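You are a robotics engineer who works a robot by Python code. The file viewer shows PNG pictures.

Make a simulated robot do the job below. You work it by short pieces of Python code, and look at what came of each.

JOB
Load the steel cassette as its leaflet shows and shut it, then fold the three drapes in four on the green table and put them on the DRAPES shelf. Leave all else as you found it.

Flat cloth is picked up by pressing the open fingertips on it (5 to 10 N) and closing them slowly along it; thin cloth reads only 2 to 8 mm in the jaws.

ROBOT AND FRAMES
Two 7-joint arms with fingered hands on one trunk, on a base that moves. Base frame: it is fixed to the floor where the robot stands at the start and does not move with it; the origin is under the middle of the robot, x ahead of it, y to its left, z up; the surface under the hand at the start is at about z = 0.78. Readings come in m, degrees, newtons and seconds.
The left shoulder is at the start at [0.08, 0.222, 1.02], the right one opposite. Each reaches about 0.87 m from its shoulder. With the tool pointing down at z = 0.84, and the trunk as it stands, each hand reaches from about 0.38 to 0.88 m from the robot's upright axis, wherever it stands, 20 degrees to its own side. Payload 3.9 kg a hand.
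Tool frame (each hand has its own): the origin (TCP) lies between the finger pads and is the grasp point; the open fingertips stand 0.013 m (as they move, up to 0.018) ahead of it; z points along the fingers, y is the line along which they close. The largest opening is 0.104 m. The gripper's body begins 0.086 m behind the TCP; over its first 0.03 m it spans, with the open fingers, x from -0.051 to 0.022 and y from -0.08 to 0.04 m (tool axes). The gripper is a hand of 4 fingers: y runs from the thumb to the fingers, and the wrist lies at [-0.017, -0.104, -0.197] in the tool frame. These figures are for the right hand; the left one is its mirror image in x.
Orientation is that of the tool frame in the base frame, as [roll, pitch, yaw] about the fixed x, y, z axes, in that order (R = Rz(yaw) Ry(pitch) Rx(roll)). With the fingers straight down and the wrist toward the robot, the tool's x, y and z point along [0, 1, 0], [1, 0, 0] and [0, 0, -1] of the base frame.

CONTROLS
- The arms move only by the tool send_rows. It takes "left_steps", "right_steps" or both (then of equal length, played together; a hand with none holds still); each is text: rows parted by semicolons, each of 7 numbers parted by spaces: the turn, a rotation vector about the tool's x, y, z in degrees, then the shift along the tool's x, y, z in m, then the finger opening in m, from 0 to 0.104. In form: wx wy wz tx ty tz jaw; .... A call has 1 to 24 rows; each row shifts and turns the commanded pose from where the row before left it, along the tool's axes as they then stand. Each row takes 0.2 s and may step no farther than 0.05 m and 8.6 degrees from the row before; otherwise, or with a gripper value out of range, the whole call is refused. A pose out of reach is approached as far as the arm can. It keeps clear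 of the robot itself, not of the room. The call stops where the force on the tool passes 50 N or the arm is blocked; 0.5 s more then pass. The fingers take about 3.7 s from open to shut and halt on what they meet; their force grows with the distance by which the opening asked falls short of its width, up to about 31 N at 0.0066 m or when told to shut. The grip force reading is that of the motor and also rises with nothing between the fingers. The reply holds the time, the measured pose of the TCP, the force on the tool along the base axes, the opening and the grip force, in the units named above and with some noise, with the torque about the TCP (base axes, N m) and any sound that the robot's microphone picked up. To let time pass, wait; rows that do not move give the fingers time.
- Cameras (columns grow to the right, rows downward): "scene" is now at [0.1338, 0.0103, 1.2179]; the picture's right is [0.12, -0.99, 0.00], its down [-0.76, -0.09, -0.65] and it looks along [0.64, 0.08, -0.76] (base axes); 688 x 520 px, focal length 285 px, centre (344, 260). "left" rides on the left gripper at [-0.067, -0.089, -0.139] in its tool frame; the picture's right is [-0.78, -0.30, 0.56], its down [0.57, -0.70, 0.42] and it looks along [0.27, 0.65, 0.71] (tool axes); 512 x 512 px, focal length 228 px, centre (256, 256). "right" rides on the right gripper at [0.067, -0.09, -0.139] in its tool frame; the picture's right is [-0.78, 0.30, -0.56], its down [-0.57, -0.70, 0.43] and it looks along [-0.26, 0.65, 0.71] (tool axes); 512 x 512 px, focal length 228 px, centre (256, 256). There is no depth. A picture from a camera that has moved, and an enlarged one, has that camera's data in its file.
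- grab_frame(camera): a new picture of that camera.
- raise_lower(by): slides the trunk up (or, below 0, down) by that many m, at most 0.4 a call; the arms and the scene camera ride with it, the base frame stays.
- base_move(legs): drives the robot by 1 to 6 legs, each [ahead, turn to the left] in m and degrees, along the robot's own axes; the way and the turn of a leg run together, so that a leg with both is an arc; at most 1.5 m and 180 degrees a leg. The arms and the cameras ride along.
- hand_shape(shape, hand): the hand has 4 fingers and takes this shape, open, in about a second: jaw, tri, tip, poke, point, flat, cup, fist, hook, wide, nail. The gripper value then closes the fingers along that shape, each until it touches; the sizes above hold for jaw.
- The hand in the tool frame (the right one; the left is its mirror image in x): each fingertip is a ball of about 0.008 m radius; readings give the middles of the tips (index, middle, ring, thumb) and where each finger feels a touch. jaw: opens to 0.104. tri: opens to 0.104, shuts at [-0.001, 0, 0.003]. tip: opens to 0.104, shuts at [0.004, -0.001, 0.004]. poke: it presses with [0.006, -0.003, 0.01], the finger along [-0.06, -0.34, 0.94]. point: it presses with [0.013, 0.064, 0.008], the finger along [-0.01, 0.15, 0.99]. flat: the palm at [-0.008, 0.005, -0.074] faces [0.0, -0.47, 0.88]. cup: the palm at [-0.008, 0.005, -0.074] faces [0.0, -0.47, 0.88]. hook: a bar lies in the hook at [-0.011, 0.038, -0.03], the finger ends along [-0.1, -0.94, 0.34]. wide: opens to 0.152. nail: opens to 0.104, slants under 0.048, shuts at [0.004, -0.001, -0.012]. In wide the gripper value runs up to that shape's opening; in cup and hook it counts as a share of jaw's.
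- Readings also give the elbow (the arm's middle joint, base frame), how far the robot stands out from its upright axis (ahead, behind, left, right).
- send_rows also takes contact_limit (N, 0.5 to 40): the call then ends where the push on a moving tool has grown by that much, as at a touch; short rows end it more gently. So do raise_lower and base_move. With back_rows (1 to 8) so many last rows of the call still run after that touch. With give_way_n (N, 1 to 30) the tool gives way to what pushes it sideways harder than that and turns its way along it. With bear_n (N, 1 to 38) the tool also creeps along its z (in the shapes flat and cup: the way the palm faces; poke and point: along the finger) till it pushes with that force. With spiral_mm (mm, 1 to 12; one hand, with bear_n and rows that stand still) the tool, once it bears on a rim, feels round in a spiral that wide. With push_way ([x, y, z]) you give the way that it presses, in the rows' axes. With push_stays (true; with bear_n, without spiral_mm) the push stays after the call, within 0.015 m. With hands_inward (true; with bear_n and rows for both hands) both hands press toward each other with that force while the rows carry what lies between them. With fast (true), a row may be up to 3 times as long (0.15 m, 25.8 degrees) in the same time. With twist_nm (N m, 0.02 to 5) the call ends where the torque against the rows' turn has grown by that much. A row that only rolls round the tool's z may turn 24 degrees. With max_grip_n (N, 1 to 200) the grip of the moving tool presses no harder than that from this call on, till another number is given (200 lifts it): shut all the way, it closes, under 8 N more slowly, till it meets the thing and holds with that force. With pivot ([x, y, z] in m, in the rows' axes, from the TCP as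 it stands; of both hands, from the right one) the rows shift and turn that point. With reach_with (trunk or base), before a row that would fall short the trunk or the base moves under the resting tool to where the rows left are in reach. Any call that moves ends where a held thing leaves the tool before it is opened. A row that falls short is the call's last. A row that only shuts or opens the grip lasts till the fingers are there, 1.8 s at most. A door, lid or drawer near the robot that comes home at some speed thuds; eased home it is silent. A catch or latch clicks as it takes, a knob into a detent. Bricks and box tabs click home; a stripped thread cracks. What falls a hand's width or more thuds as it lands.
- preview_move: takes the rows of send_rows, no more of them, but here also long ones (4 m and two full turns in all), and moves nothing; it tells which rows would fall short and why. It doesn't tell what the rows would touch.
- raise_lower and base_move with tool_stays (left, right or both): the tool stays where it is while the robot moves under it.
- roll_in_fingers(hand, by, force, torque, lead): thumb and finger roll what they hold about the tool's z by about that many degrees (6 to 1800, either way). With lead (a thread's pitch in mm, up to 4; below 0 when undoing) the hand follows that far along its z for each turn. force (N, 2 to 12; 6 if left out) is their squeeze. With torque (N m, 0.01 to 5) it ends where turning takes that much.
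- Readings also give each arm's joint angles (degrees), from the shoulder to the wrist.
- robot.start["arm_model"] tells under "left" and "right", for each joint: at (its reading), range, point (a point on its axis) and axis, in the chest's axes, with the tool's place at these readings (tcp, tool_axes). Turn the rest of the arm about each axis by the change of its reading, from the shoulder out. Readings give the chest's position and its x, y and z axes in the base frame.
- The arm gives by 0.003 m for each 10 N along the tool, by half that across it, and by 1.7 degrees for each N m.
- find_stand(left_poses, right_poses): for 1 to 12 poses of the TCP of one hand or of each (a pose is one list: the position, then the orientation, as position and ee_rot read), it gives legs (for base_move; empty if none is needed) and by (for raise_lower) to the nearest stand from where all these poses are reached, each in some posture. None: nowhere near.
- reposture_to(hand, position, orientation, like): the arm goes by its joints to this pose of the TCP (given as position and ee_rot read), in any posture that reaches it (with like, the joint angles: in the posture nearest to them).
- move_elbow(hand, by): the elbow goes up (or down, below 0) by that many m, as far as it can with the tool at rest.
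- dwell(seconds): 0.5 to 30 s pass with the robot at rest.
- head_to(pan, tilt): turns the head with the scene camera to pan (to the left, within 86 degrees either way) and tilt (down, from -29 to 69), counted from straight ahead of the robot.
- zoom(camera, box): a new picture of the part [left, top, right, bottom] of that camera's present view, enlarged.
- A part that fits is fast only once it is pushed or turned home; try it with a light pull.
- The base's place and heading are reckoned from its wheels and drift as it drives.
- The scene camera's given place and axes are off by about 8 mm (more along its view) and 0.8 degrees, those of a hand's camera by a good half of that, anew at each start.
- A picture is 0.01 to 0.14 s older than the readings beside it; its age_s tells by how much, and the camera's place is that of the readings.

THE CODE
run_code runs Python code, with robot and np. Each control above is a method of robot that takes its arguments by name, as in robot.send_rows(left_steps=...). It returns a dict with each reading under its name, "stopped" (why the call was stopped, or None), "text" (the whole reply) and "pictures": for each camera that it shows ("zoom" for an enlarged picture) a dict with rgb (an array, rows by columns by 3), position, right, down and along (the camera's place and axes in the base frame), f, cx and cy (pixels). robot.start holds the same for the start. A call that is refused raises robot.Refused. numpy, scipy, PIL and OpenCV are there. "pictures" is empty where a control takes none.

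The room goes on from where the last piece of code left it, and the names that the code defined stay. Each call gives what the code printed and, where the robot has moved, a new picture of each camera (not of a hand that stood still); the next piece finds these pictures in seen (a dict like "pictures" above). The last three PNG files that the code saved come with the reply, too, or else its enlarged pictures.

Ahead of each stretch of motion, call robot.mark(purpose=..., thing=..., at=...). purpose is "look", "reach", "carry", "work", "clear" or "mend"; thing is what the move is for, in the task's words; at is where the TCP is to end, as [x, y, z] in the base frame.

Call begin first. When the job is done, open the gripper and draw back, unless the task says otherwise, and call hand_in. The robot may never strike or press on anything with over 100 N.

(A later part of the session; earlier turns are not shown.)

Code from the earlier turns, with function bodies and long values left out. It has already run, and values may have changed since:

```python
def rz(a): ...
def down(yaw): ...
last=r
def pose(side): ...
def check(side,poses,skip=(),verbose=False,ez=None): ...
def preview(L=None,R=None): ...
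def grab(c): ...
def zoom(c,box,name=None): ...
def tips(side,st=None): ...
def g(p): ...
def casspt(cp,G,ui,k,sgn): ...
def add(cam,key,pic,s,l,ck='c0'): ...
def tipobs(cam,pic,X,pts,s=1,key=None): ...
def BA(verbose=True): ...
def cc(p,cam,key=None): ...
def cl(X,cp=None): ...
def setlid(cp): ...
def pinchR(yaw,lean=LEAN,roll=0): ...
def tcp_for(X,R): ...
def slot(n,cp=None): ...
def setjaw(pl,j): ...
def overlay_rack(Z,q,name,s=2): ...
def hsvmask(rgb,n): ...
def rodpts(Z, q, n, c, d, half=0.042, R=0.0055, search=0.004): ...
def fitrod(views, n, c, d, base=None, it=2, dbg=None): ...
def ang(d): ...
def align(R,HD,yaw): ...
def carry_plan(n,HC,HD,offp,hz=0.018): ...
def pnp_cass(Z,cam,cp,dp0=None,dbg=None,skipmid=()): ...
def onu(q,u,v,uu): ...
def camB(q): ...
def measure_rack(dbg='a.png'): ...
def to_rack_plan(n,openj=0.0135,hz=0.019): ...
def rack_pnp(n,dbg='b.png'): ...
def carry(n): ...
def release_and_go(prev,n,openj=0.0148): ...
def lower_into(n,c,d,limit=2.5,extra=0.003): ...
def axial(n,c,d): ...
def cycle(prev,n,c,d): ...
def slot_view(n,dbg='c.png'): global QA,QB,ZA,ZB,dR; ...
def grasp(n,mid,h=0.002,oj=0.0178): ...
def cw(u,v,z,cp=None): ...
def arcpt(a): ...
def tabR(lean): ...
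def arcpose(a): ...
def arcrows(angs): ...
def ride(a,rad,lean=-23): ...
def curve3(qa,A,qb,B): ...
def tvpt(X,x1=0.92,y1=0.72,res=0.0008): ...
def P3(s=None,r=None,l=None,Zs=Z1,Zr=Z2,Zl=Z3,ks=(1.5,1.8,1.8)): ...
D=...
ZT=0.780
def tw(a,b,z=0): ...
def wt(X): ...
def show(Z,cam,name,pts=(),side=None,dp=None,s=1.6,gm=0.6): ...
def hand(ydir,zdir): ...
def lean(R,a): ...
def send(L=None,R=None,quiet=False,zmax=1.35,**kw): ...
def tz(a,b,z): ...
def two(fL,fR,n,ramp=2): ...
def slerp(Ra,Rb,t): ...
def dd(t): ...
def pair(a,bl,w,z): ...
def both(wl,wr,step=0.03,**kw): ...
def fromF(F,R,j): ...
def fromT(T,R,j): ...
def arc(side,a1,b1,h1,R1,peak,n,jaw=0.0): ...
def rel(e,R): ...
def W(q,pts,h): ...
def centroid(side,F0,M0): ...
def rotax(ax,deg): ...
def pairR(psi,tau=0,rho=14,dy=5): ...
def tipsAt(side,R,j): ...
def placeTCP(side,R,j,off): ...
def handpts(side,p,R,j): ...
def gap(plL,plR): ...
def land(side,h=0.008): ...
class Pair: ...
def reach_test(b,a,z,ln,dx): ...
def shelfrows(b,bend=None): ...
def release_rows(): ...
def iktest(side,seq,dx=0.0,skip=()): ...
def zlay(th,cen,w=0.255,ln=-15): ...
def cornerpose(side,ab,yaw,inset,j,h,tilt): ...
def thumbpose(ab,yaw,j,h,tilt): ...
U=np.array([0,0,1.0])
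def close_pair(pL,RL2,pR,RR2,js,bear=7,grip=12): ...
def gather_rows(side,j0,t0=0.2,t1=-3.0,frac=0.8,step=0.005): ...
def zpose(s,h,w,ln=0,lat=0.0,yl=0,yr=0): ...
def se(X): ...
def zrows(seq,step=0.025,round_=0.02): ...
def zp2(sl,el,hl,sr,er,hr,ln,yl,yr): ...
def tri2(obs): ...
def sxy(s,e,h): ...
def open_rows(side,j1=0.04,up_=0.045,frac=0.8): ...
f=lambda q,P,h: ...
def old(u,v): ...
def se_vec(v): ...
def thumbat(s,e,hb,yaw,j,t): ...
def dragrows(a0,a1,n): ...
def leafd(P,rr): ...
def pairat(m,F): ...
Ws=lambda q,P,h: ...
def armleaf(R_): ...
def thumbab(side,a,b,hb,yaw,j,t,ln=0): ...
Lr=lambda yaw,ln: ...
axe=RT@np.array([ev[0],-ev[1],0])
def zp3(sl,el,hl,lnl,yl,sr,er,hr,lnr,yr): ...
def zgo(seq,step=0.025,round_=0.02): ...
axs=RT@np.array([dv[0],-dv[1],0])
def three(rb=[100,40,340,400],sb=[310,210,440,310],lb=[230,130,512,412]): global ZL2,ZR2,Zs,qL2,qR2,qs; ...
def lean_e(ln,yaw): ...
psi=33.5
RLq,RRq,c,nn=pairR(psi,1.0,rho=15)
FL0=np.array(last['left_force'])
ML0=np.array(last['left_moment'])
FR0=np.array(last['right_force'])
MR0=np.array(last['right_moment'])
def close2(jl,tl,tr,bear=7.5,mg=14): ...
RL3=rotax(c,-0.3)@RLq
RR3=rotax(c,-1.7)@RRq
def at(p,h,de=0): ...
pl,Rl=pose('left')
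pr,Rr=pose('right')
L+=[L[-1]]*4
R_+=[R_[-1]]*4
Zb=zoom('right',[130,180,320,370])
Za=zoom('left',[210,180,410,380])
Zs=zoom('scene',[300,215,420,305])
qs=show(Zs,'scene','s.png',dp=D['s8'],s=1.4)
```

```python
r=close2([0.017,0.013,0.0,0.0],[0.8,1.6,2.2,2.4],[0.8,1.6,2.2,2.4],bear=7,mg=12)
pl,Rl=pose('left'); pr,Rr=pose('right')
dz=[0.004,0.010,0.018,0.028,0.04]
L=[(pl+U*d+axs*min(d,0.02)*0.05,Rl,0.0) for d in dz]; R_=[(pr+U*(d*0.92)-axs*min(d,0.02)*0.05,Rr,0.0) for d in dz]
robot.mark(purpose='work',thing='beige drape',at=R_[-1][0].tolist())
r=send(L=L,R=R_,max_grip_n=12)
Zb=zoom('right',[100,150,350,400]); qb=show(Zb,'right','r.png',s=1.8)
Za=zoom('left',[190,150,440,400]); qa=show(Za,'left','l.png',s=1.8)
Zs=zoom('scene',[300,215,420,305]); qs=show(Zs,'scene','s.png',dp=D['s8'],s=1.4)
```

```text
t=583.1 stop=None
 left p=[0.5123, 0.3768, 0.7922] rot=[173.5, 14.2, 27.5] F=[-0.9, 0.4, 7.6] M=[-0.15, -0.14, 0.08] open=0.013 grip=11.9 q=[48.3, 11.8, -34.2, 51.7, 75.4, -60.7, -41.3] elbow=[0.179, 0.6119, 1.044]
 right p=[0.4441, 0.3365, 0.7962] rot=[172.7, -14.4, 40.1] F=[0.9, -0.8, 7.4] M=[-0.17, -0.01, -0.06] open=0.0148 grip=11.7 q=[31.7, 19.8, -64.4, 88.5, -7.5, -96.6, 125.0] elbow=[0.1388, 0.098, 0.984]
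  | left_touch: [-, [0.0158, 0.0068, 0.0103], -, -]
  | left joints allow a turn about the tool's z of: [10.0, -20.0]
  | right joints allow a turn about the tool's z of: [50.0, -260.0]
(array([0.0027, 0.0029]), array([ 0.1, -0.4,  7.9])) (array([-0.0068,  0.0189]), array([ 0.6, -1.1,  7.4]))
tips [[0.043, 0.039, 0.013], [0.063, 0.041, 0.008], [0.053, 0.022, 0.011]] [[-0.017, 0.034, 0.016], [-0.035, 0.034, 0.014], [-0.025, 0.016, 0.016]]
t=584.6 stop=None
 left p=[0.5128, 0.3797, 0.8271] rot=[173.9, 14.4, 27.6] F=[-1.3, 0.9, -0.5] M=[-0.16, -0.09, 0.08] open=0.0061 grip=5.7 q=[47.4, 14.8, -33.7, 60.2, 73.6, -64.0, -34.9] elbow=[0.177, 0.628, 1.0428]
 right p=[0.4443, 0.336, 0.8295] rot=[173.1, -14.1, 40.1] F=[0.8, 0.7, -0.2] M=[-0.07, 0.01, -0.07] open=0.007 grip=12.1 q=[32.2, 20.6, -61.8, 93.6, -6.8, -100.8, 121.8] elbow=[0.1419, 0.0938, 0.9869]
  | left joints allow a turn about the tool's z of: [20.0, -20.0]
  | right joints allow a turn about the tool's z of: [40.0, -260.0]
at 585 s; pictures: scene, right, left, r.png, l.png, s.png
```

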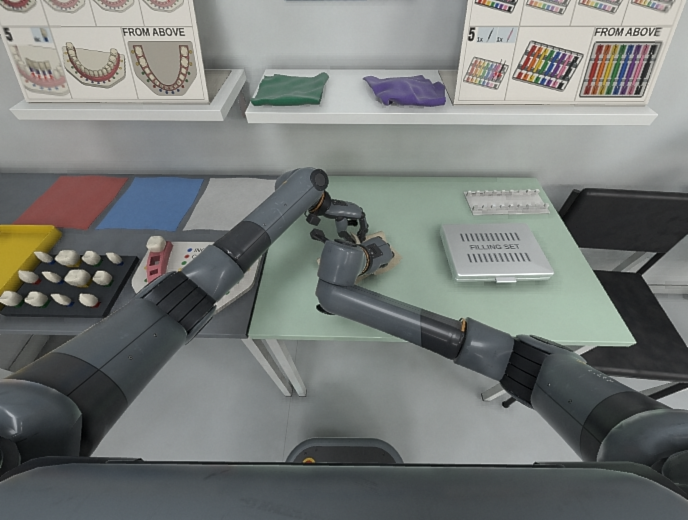

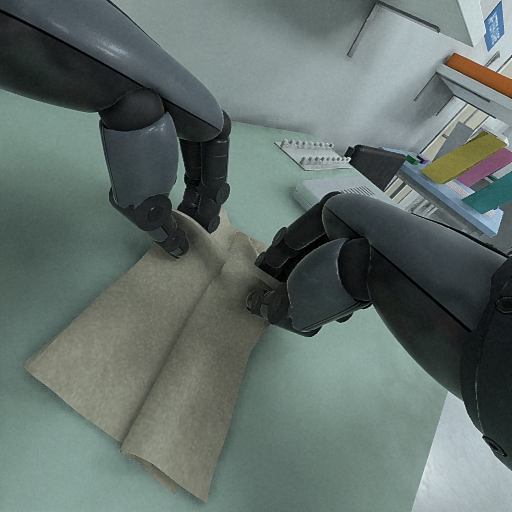

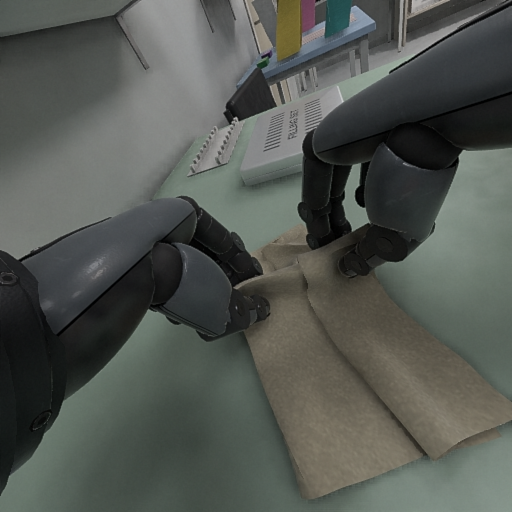

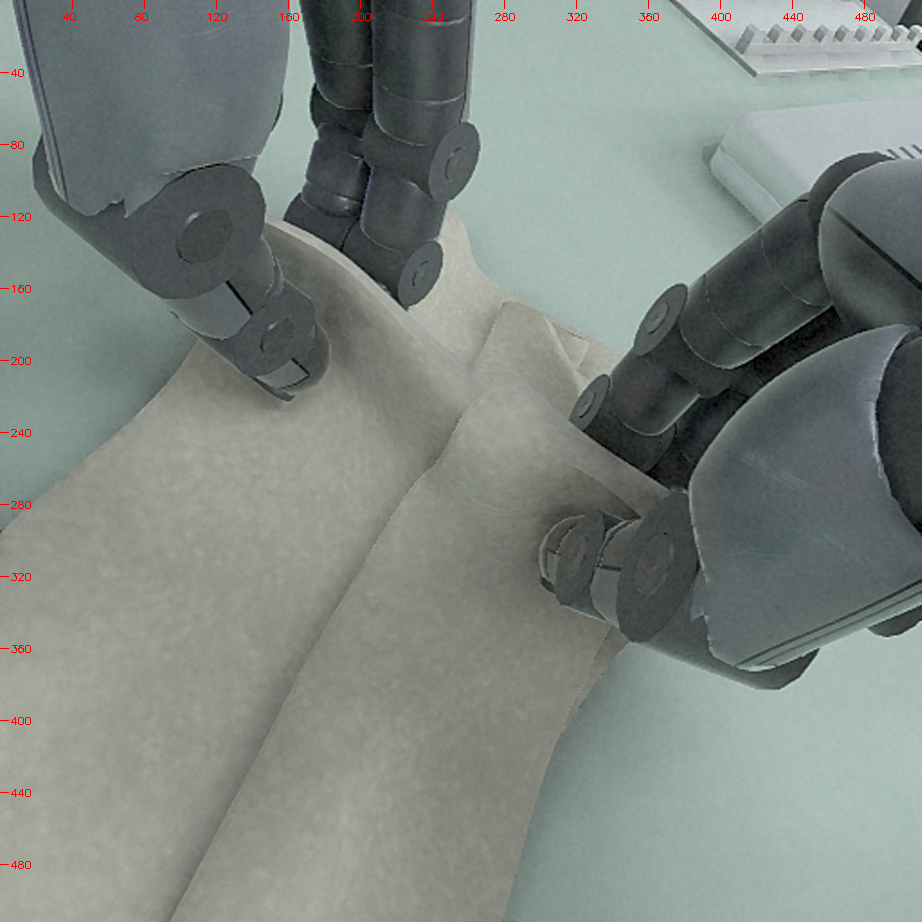

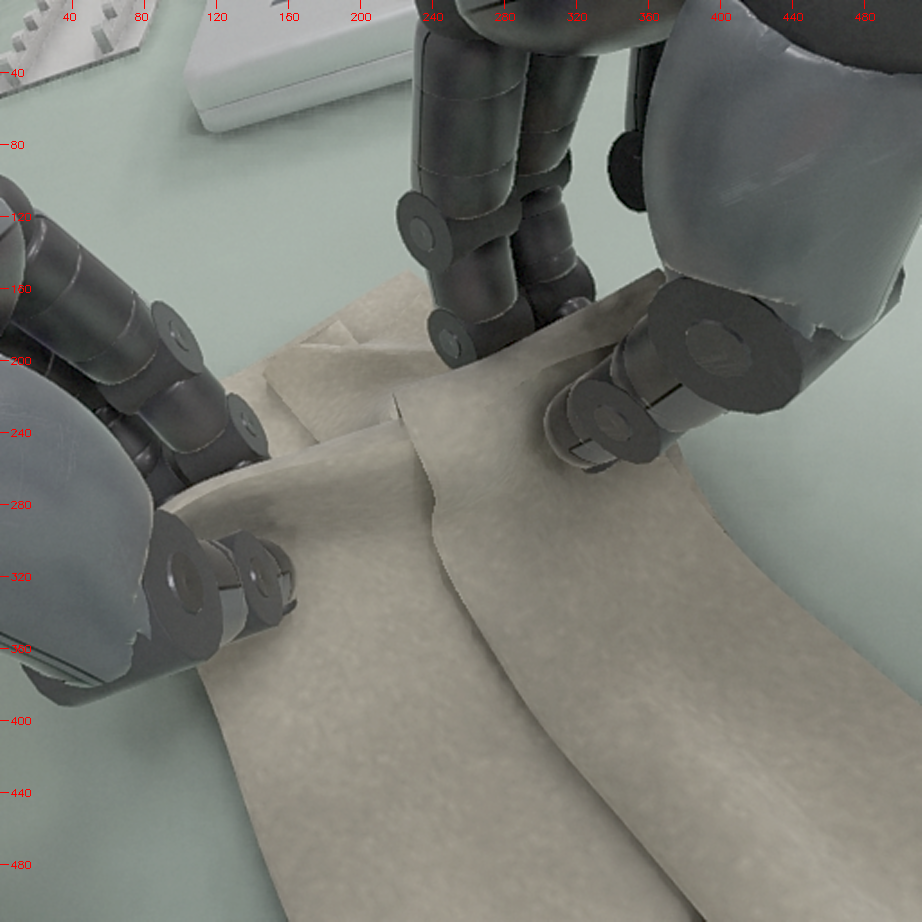

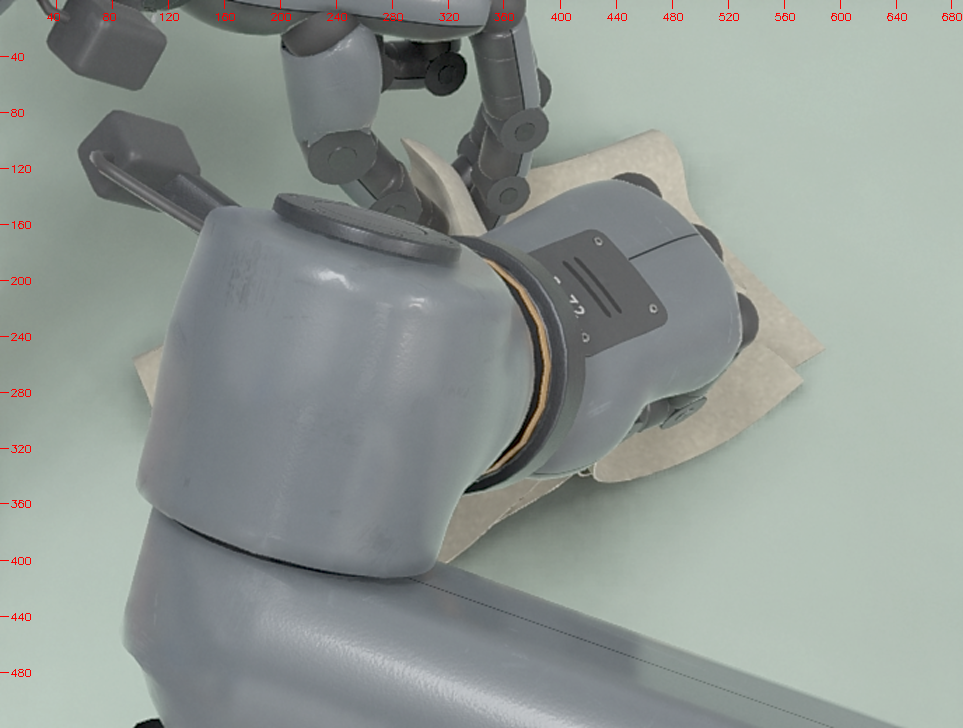

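```python
pl,Rl=pose('left'); pr,Rr=pose('right')
wl=[(pl+U*0.07+axs*0.001,rotax(nn,-3)@Rl,0.0)]; wr=[(pr+U*0.07-axs*0.001,rotax(nn,3)@Rr,0.0)]
L,R_=both(wl,wr,step=0.018)
print(gap(L,R_)); check('left',L); check('right',R_); preview(L,R_)
```

```text
[0.009 0.012 0.016 0.021 0.024 0.025]
end q [ 50.  18. -31.  67.  76. -71. -27.] {'table': (0.064, 'hand', 0), 'shelf': (0.066, 'wrist', 5), 'shelf2': (0.123, 'wrist', 5), 'wall': (0.287, 'hand', 4), 'cass': (0.229, 'hand', 0), 'model': (0.142, 'fore', 0), 'leaflet': (0.265, 'hand', 5), 'leaflet2': (0.201, 'wrist', 5)}
end q [  34.   22.  -58.  103.   -7. -107.  119.] {'table': (0.067, 'hand', 0), 'shelf': (0.217, 'hand', 5), 'shelf2': (0.302, 'cam', 4), 'wall': (0.405, 'hand', 0), 'cass': (0.173, 'hand', 0), 'model': (0.217, 'cam', 0), 'leaflet': (0.299, 'hand', 5), 'leaflet2': (0.377, 'cam', 4)}
every row is in reach
left fingertips at the last pose, as now bent (base frame): [[0.511, 0.367, 0.898], [0.527, 0.376, 0.892], [0.551, 0.412, 0.947], [0.509, 0.386, 0.895]]
right fingertips at the last pose, as now bent (base frame): [[0.458, 0.332, 0.899], [0.442, 0.322, 0.894], [0.399, 0.315, 0.95], [0.441, 0.341, 0.898]]
at 585 s; pictures: scene
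```

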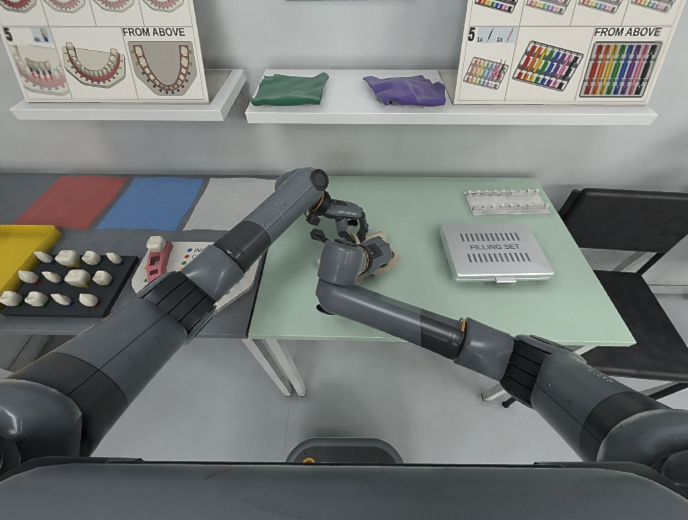

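```python
robot.mark(purpose='work',thing='beige drape',at=R_[-1][0].tolist())
r=send(L=L,R=R_,max_grip_n=13)
Zb=grab('right'); qb=show(Zb,'right','r.png',s=1.8)
Za=grab('left'); qa=show(Za,'left','l.png',s=1.8)
PP=Pair(psi); m,F=PP.now()
wps=[(m+0.035*U,rz(4)@F),(m+0.07*U,rz(16)@F),(tz(0.25,0.29,0.975),lean(down(93),-10))]
L,R_=PP.rows(wps,step=0.026,rstep=7,round_=0.02)
print(wt(m),len(L)); check('left',L); check('right',R_)
```

```text
t=586.4 stop=None
 left p=[0.5137, 0.3807, 0.8966] rot=[173.5, 17.4, 27.6] F=[-2.5, 0.3, -0.6] M=[-0.15, -0.08, 0.08] open=0.0058 grip=6.0 q=[49.7, 17.8, -30.6, 66.9, 75.5, -71.0, -27.6] elbow=[0.1852, 0.6411, 1.0581]
 right p=[0.4434, 0.3358, 0.8991] rot=[172.5, -16.9, 40.3] F=[1.7, 1.3, -0.2] M=[-0.07, 0.0, -0.07] open=0.0067 grip=13.2 q=[33.9, 22.3, -58.2, 102.9, -6.7, -107.5, 118.6] elbow=[0.1521, 0.088, 0.9969]
  | left joints allow a turn about the tool's z of: [30.0, -20.0]
  | right joints allow a turn about the tool's z of: [30.0, -330.0]
[0.2161 0.2624 0.1178] 12
end q [ 28.  11. -35. 102.   3. -65.  49.] {'table': (0.134, 'hand', 0), 'shelf': (0.068, 'wrist', 0), 'shelf2': (0.124, 'wrist', 0), 'wall': (0.288, 'hand', 0), 'cass': (0.258, 'hand', 0), 'model': (0.14, 'fore', 9), 'leaflet': (0.257, 'hand', 2), 'leaflet2': (0.201, 'wrist', 0)}
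end q [ 33.  55. -46. 115.  22. -50.  69.] {'table': (0.137, 'hand', 0), 'shelf': (0.1, 'hand', 11), 'shelf2': (0.303, 'cam', 0), 'wall': (0.317, 'hand', 11), 'cass': (0.205, 'hand', 0), 'model': (0.257, 'cap', 0), 'leaflet': (0.172, 'hand', 11), 'leaflet2': (0.377, 'cam', 0)}
at 587 s; pictures: scene, right, left, r.png, l.png
```

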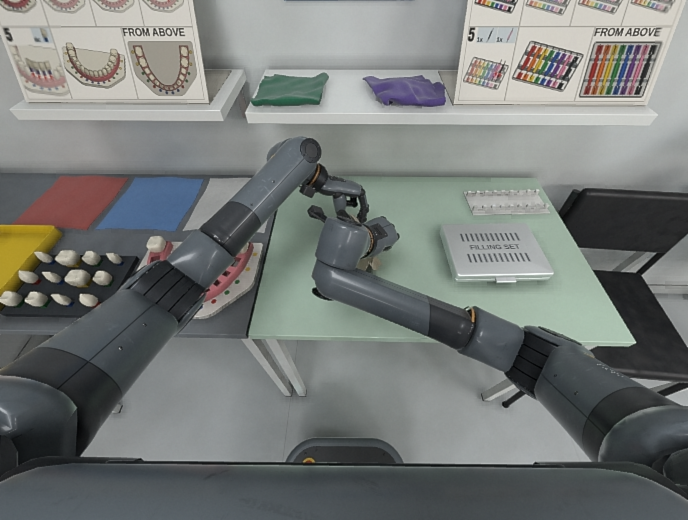

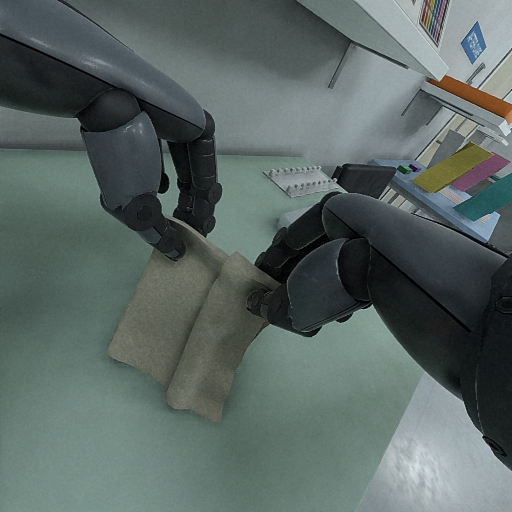

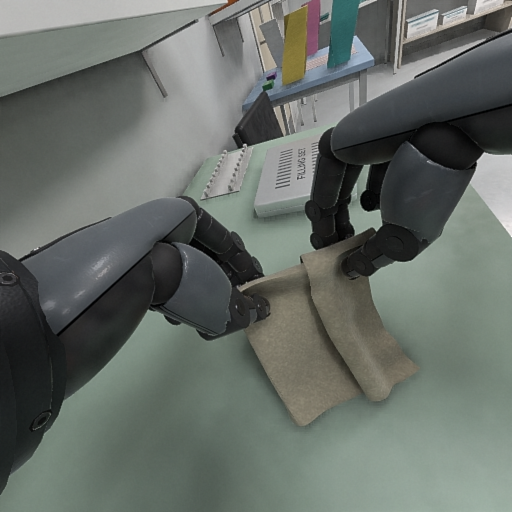

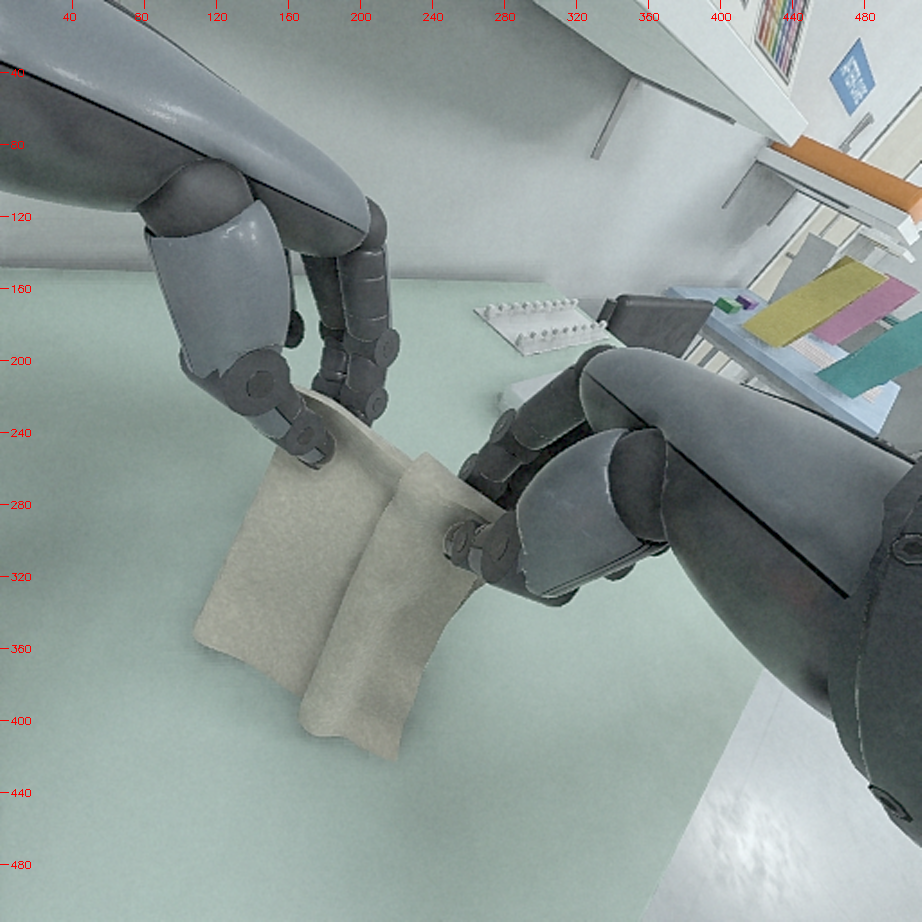

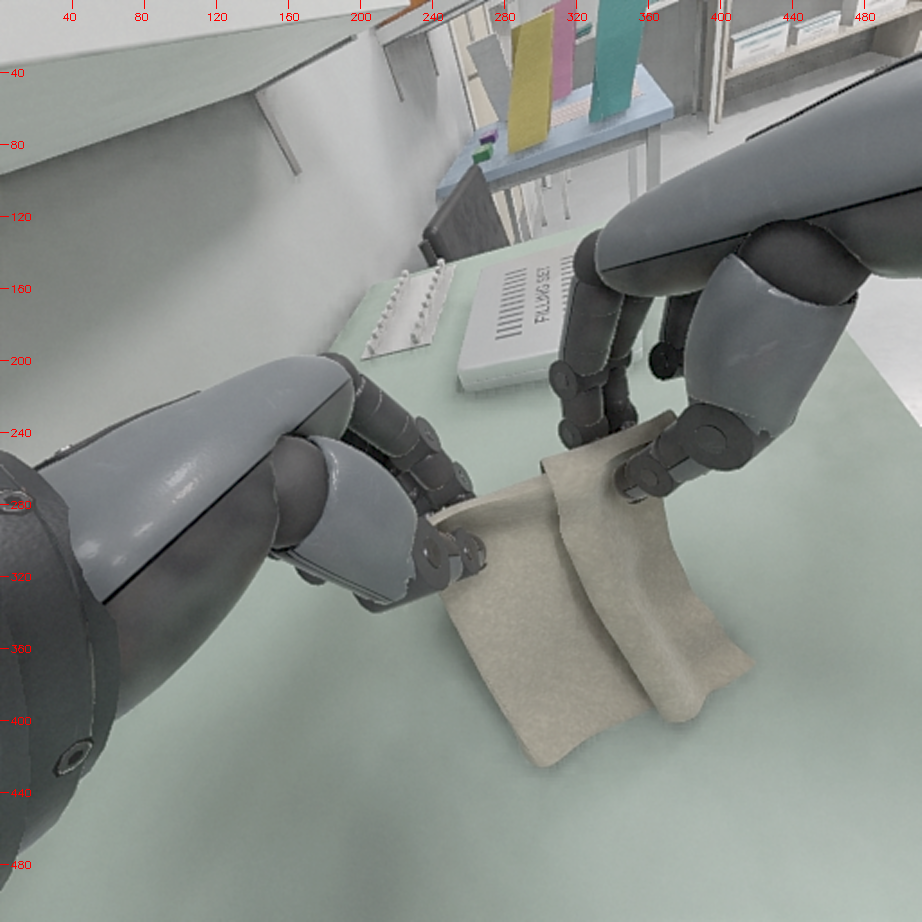

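```python
PP.oL=PP.oL*0.98; PP.oR=PP.oR*0.98
L,R_=PP.rows(wps,step=0.026,rstep=7,round_=0.02)
robot.mark(purpose='work',thing='beige drape',at=R_[-1][0].tolist())
r=send(L=L,R=R_,max_grip_n=13)
Zb=grab('right'); qb=show(Zb,'right','r.png',s=1.8)
Za=grab('left'); qa=show(Za,'left','l.png',s=1.8)
Zs=zoom('scene',[280,140,460,300]); qs=show(Zs,'scene','s.png',dp=D['s8'],s=1.4)
```

```text
t=590.1 stop=None
 left p=[0.5128, 0.3731, 0.974] rot=[163.2, 17.1, 83.9] F=[-1.1, 0.9, 0.1] M=[-0.03, -0.1, -0.02] open=0.0018 grip=5.9 q=[29.5, 14.1, -36.4, 102.2, 4.5, -64.9, 51.3] elbow=[0.105, 0.638, 0.9801]
 right p=[0.5149, 0.2923, 0.9754] rot=[162.0, -15.1, 102.5] F=[0.2, 0.5, -0.5] M=[-0.02, 0.0, -0.06] open=0.0067 grip=13.2 q=[33.1, 54.5, -46.7, 114.6, 20.5, -49.5, 69.3] elbow=[0.1341, -0.0521, 1.0822]
  | left joints allow a turn about the tool's z of: [220.0, -40.0]
  | right joints allow a turn about the tool's z of: [40.0, -40.0]
at 591 s; pictures: scene, right, left, r.png, l.png, s.png
```

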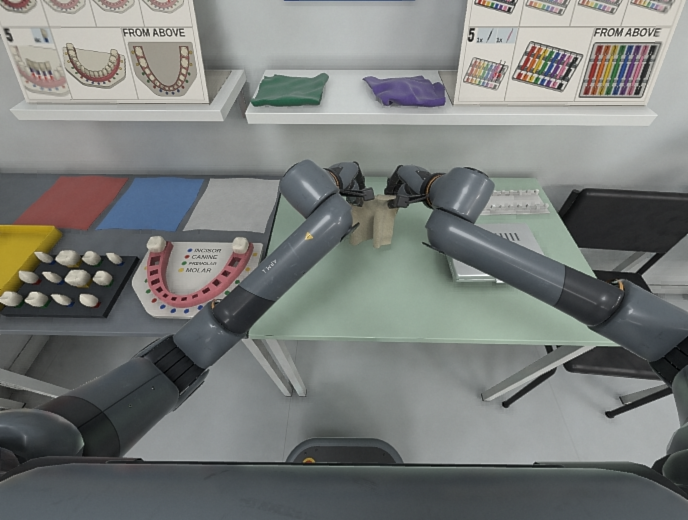

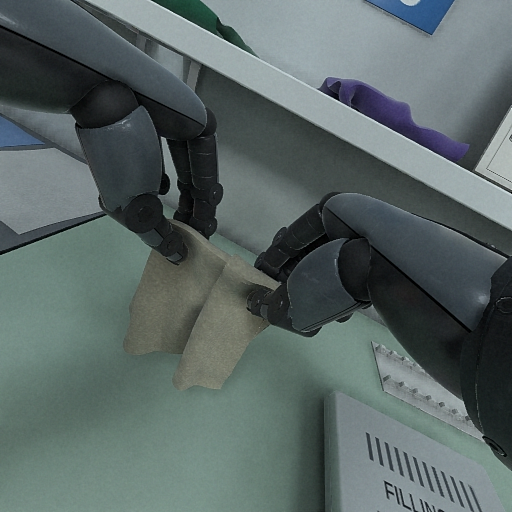

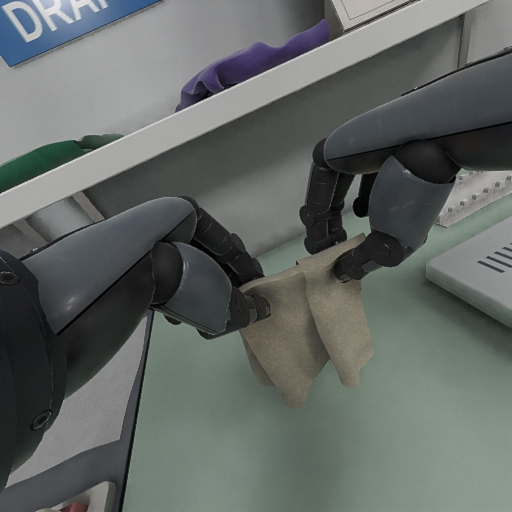

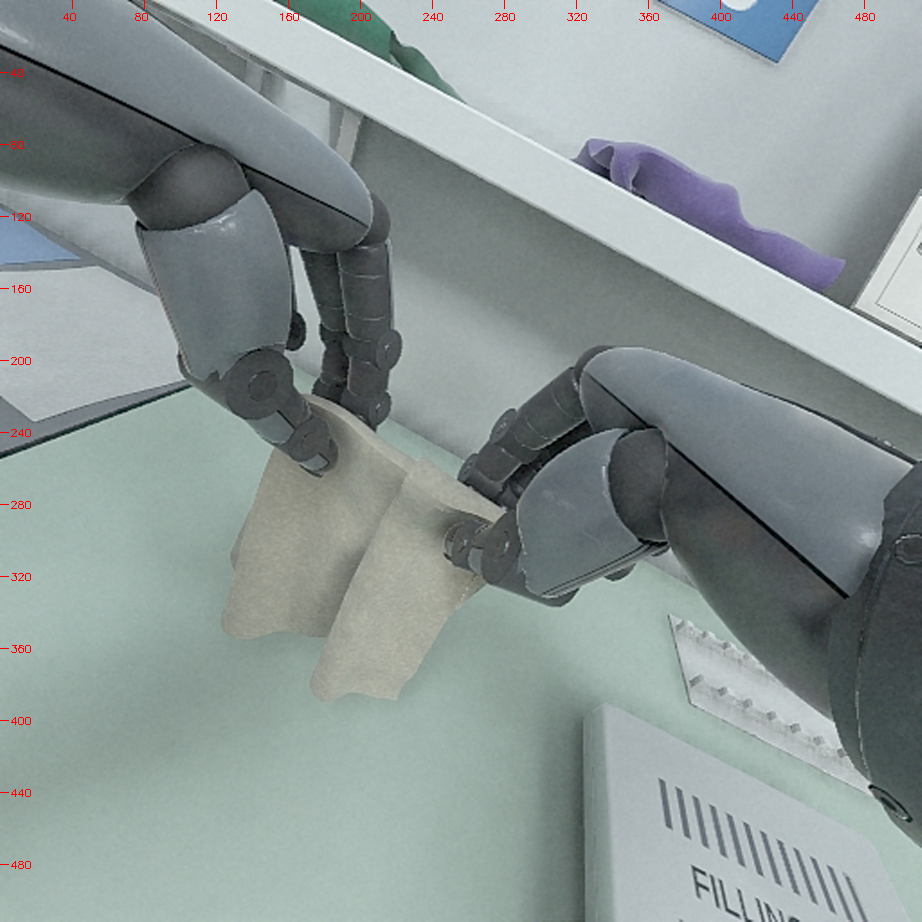

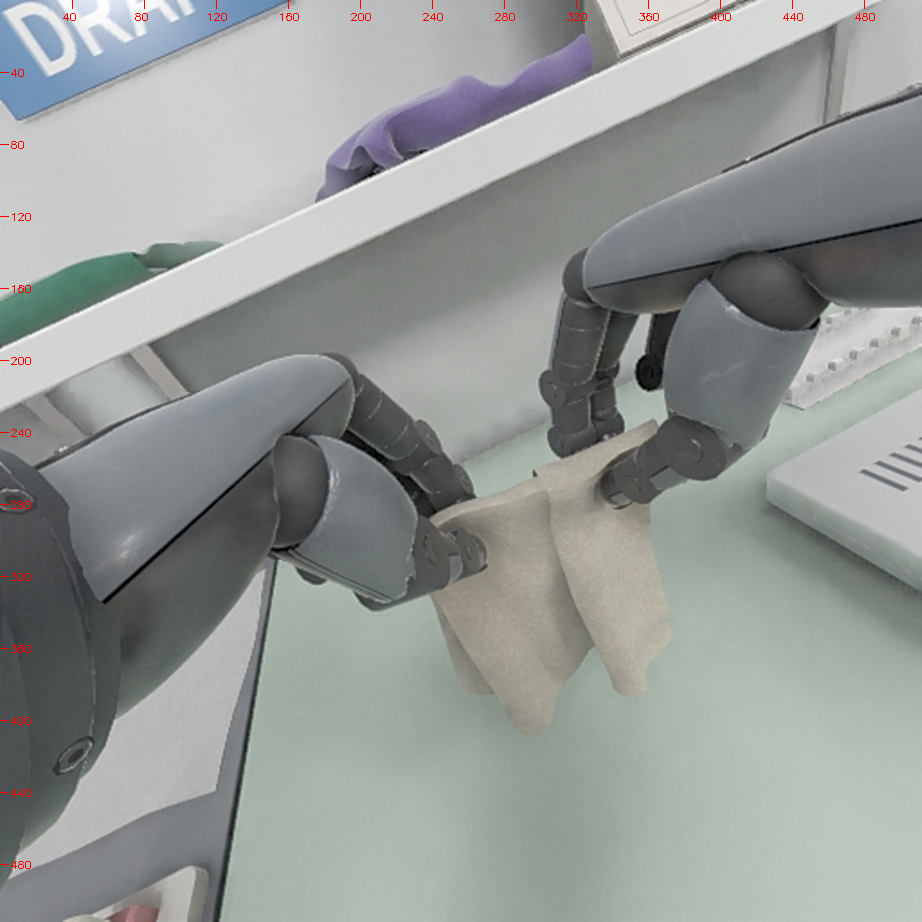

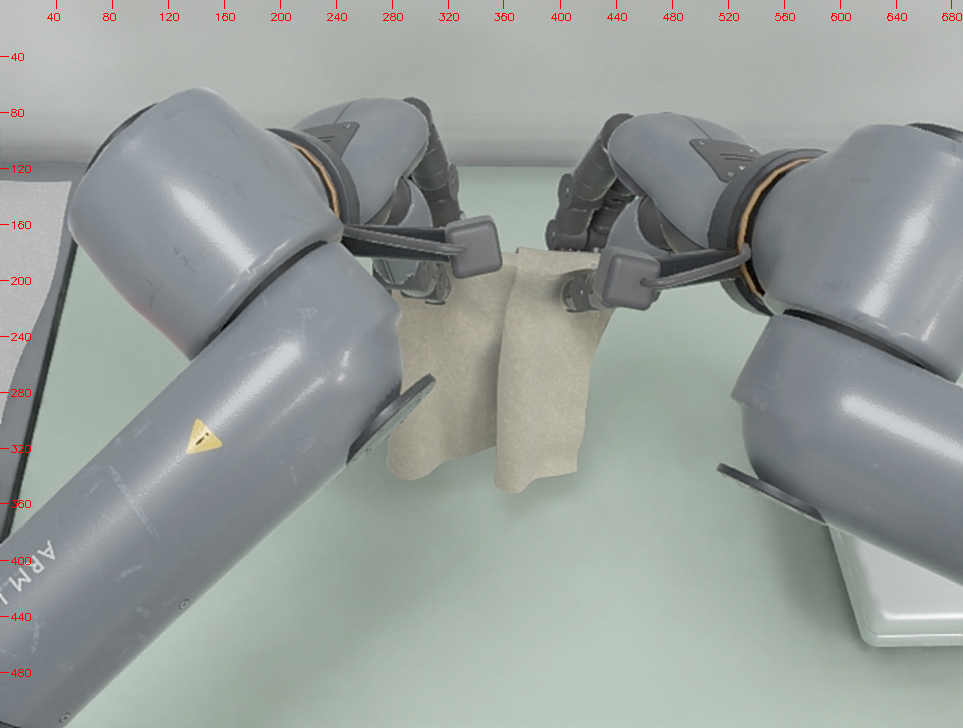

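```python
print(last['left_fingertips'],last['right_fingertips'])
m,F=PP.now(); b=wt(m)[1]
wps=[(tw(0.245,b,0.148),lean(down(93),-15)),(tw(0.175,b,0.088),lean(down(93),-24)),(tw(0.10,b,0.028),lean(down(93),-30))]
L,R_=PP.rows(wps,step=0.024,rstep=7,round_=0.02)
print(len(L),gap(L,R_).min()); wl_=check('left',L); wr_=check('right',R_)
assert wl_['table'][0]>0.01 and wr_['table'][0]>0.01 and wr_['cass'][0]>0.03
robot.mark(purpose='work',thing='beige drape',at=R_[-1][0].tolist())
r=send(L=L,R=R_,max_grip_n=13)
Zb=grab('right'); qb=show(Zb,'right','r.png',s=1.8)
Za=grab('left'); qa=show(Za,'left','l.png',s=1.8)
Zs=zoom('scene',[290,200,450,340]); qs=show(Zs,'scene','s.png',dp=D['s8'],s=1.4)
```

```text
[[-0.0074, 0.0083, 0.0036], [0.0114, 0.0068, 0.0036], [0.0301, -0.0043, -0.0633], [-0.0007, -0.0081, 0.002]] [[0.0086, 0.0113, 0.003], [-0.0111, 0.0089, 0.0035], [-0.0298, -0.0041, -0.0637], [0.001, -0.0061, 0.001]]
12 0.023
end q [-19.   3. -35.  95. -79. -12.  89.] {'table': (0.038, 'hand', 11), 'shelf': (0.104, 'hand', 0), 'shelf2': (0.245, 'hand', 0), 'wall': (0.316, 'hand', 0), 'cass': (0.258, 'hand', 9), 'model': (0.13, 'fore', 2), 'leaflet': (0.268, 'hand', 0), 'leaflet2': (0.325, 'hand', 0)}
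end q [-24.  17. -25. 105. -67.  -6.  85.] {'table': (0.043, 'hand', 11), 'shelf': (0.105, 'hand', 0), 'shelf2': (0.375, 'hand', 0), 'wall': (0.318, 'hand', 0), 'cass': (0.133, 'hand', 9), 'model': (0.326, 'cam', 8), 'leaflet': (0.177, 'hand', 0), 'leaflet2': (0.454, 'hand', 0)}
t=594.9 stop=None
 left p=[0.364, 0.3667, 0.8058] rot=[142.4, 13.3, 78.6] F=[-1.4, 0.4, 0.6] M=[0.06, -0.04, 0.03] open=0.0011 grip=6.2 q=[-12.6, 12.3, -41.2, 95.8, -76.4, -19.9, 96.3] elbow=[-0.1129, 0.6291, 0.93]
 right p=[0.3642, 0.2825, 0.811] rot=[142.6, -9.7, 107.2] F=[0.3, 1.3, -0.6] M=[-0.02, -0.03, -0.17] open=0.0067 grip=12.8 q=[-22.2, 22.0, -26.7, 105.1, -72.0, -7.7, 94.1] elbow=[-0.1261, 0.047, 0.9539]
  | left joints allow a turn about the tool's z of: [350.0, -30.0]
  | right joints allow a turn about the tool's z of: [40.0, -330.0]
at 595 s; pictures: scene, right, left, r.png, l.png, s.png
```

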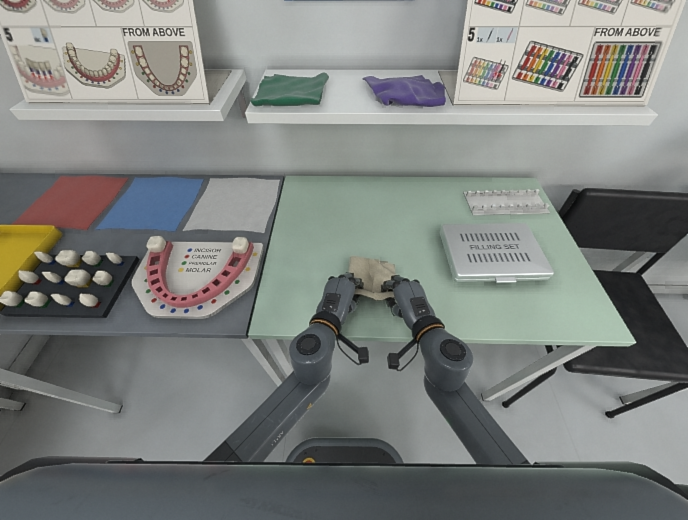

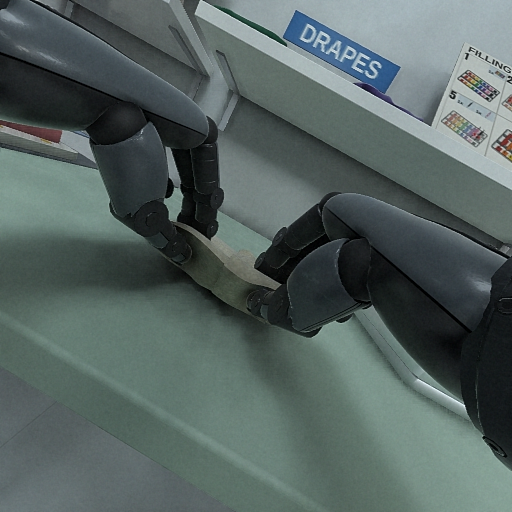

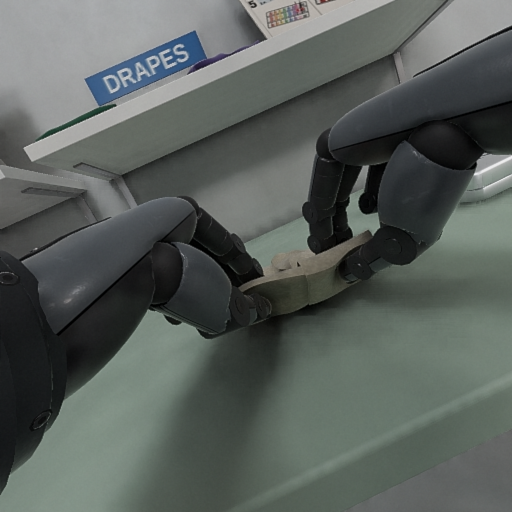

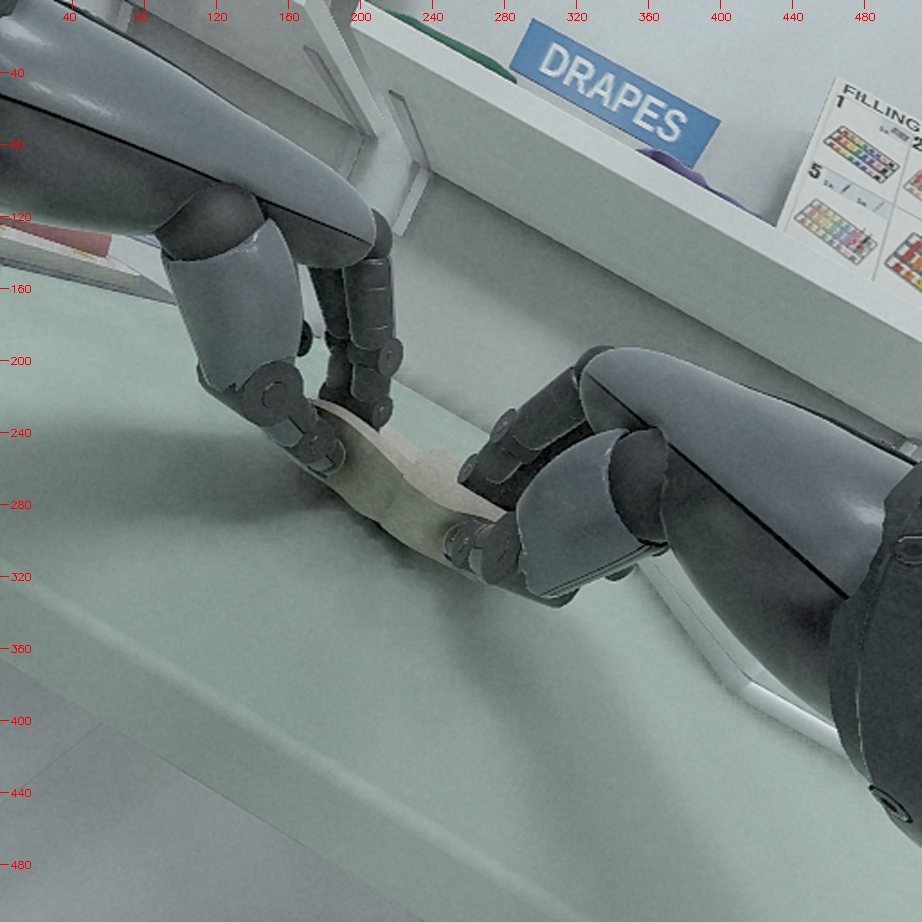

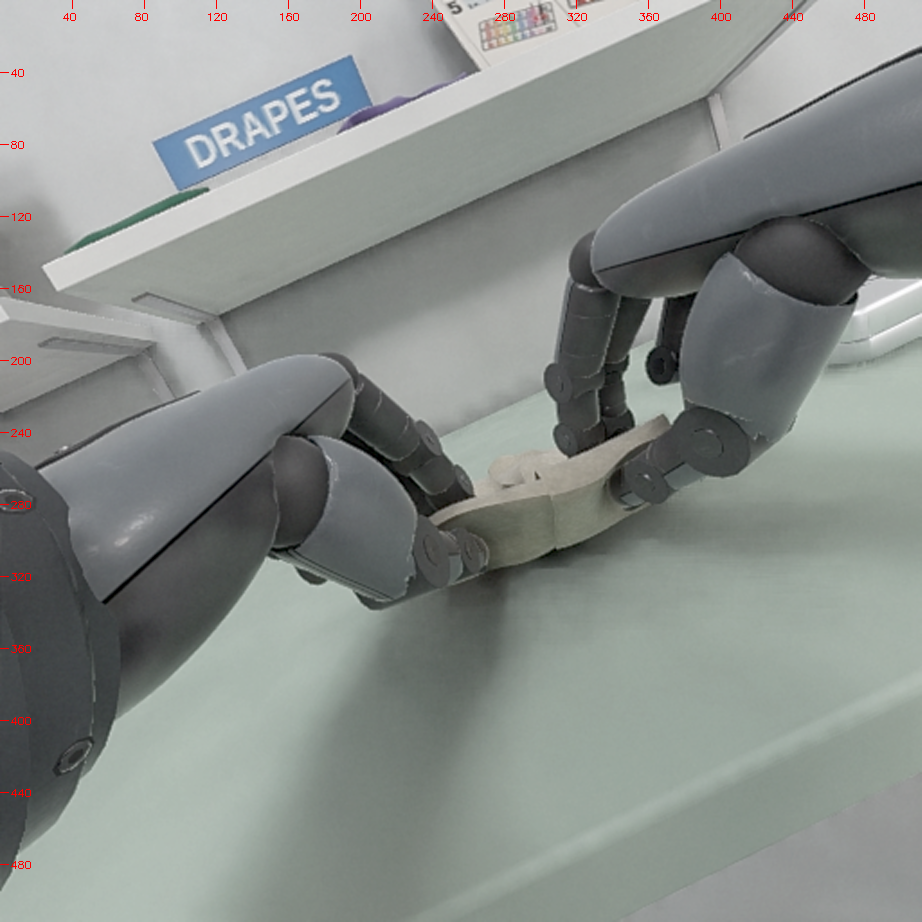

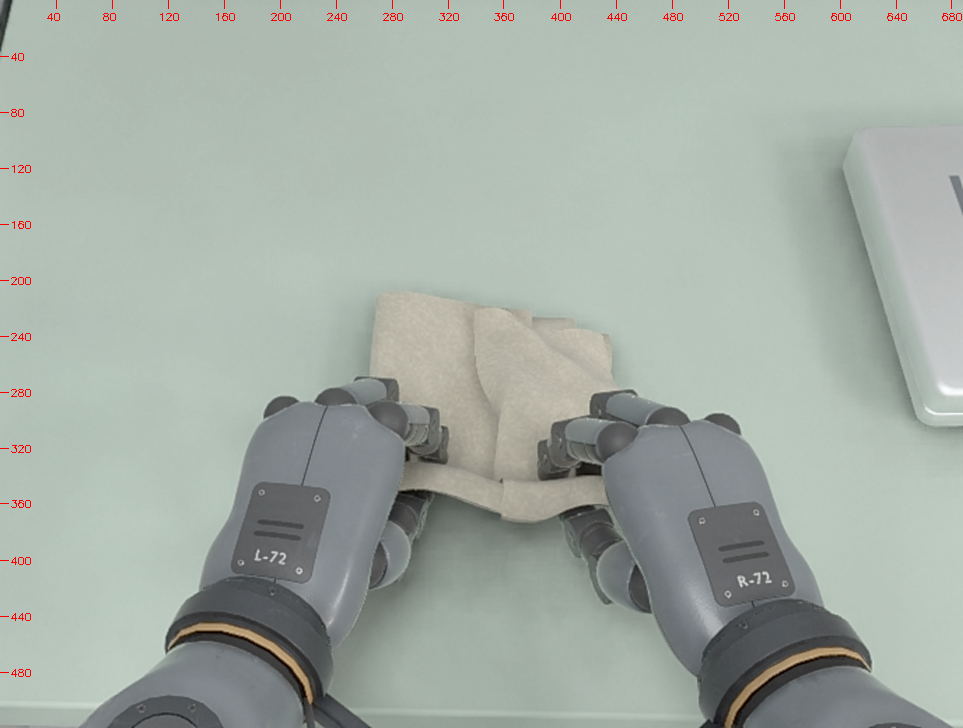

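```python
Zs=zoom('scene',[335,245,415,310]); qs=show(Zs,'scene','s.png',dp=D['s8'],s=1.4)
Zh=zoom('scene',[240,40,470,140]); qh=show(Zh,'scene','h.png',dp=D['s8'],s=1.6)
print(wt(pose('left')[0]),wt(pose('right')[0]))
```

```text
[0.1022 0.248  0.0258] [0.098  0.3321 0.031 ]
at 595 s; pictures: s.png, h.png
```

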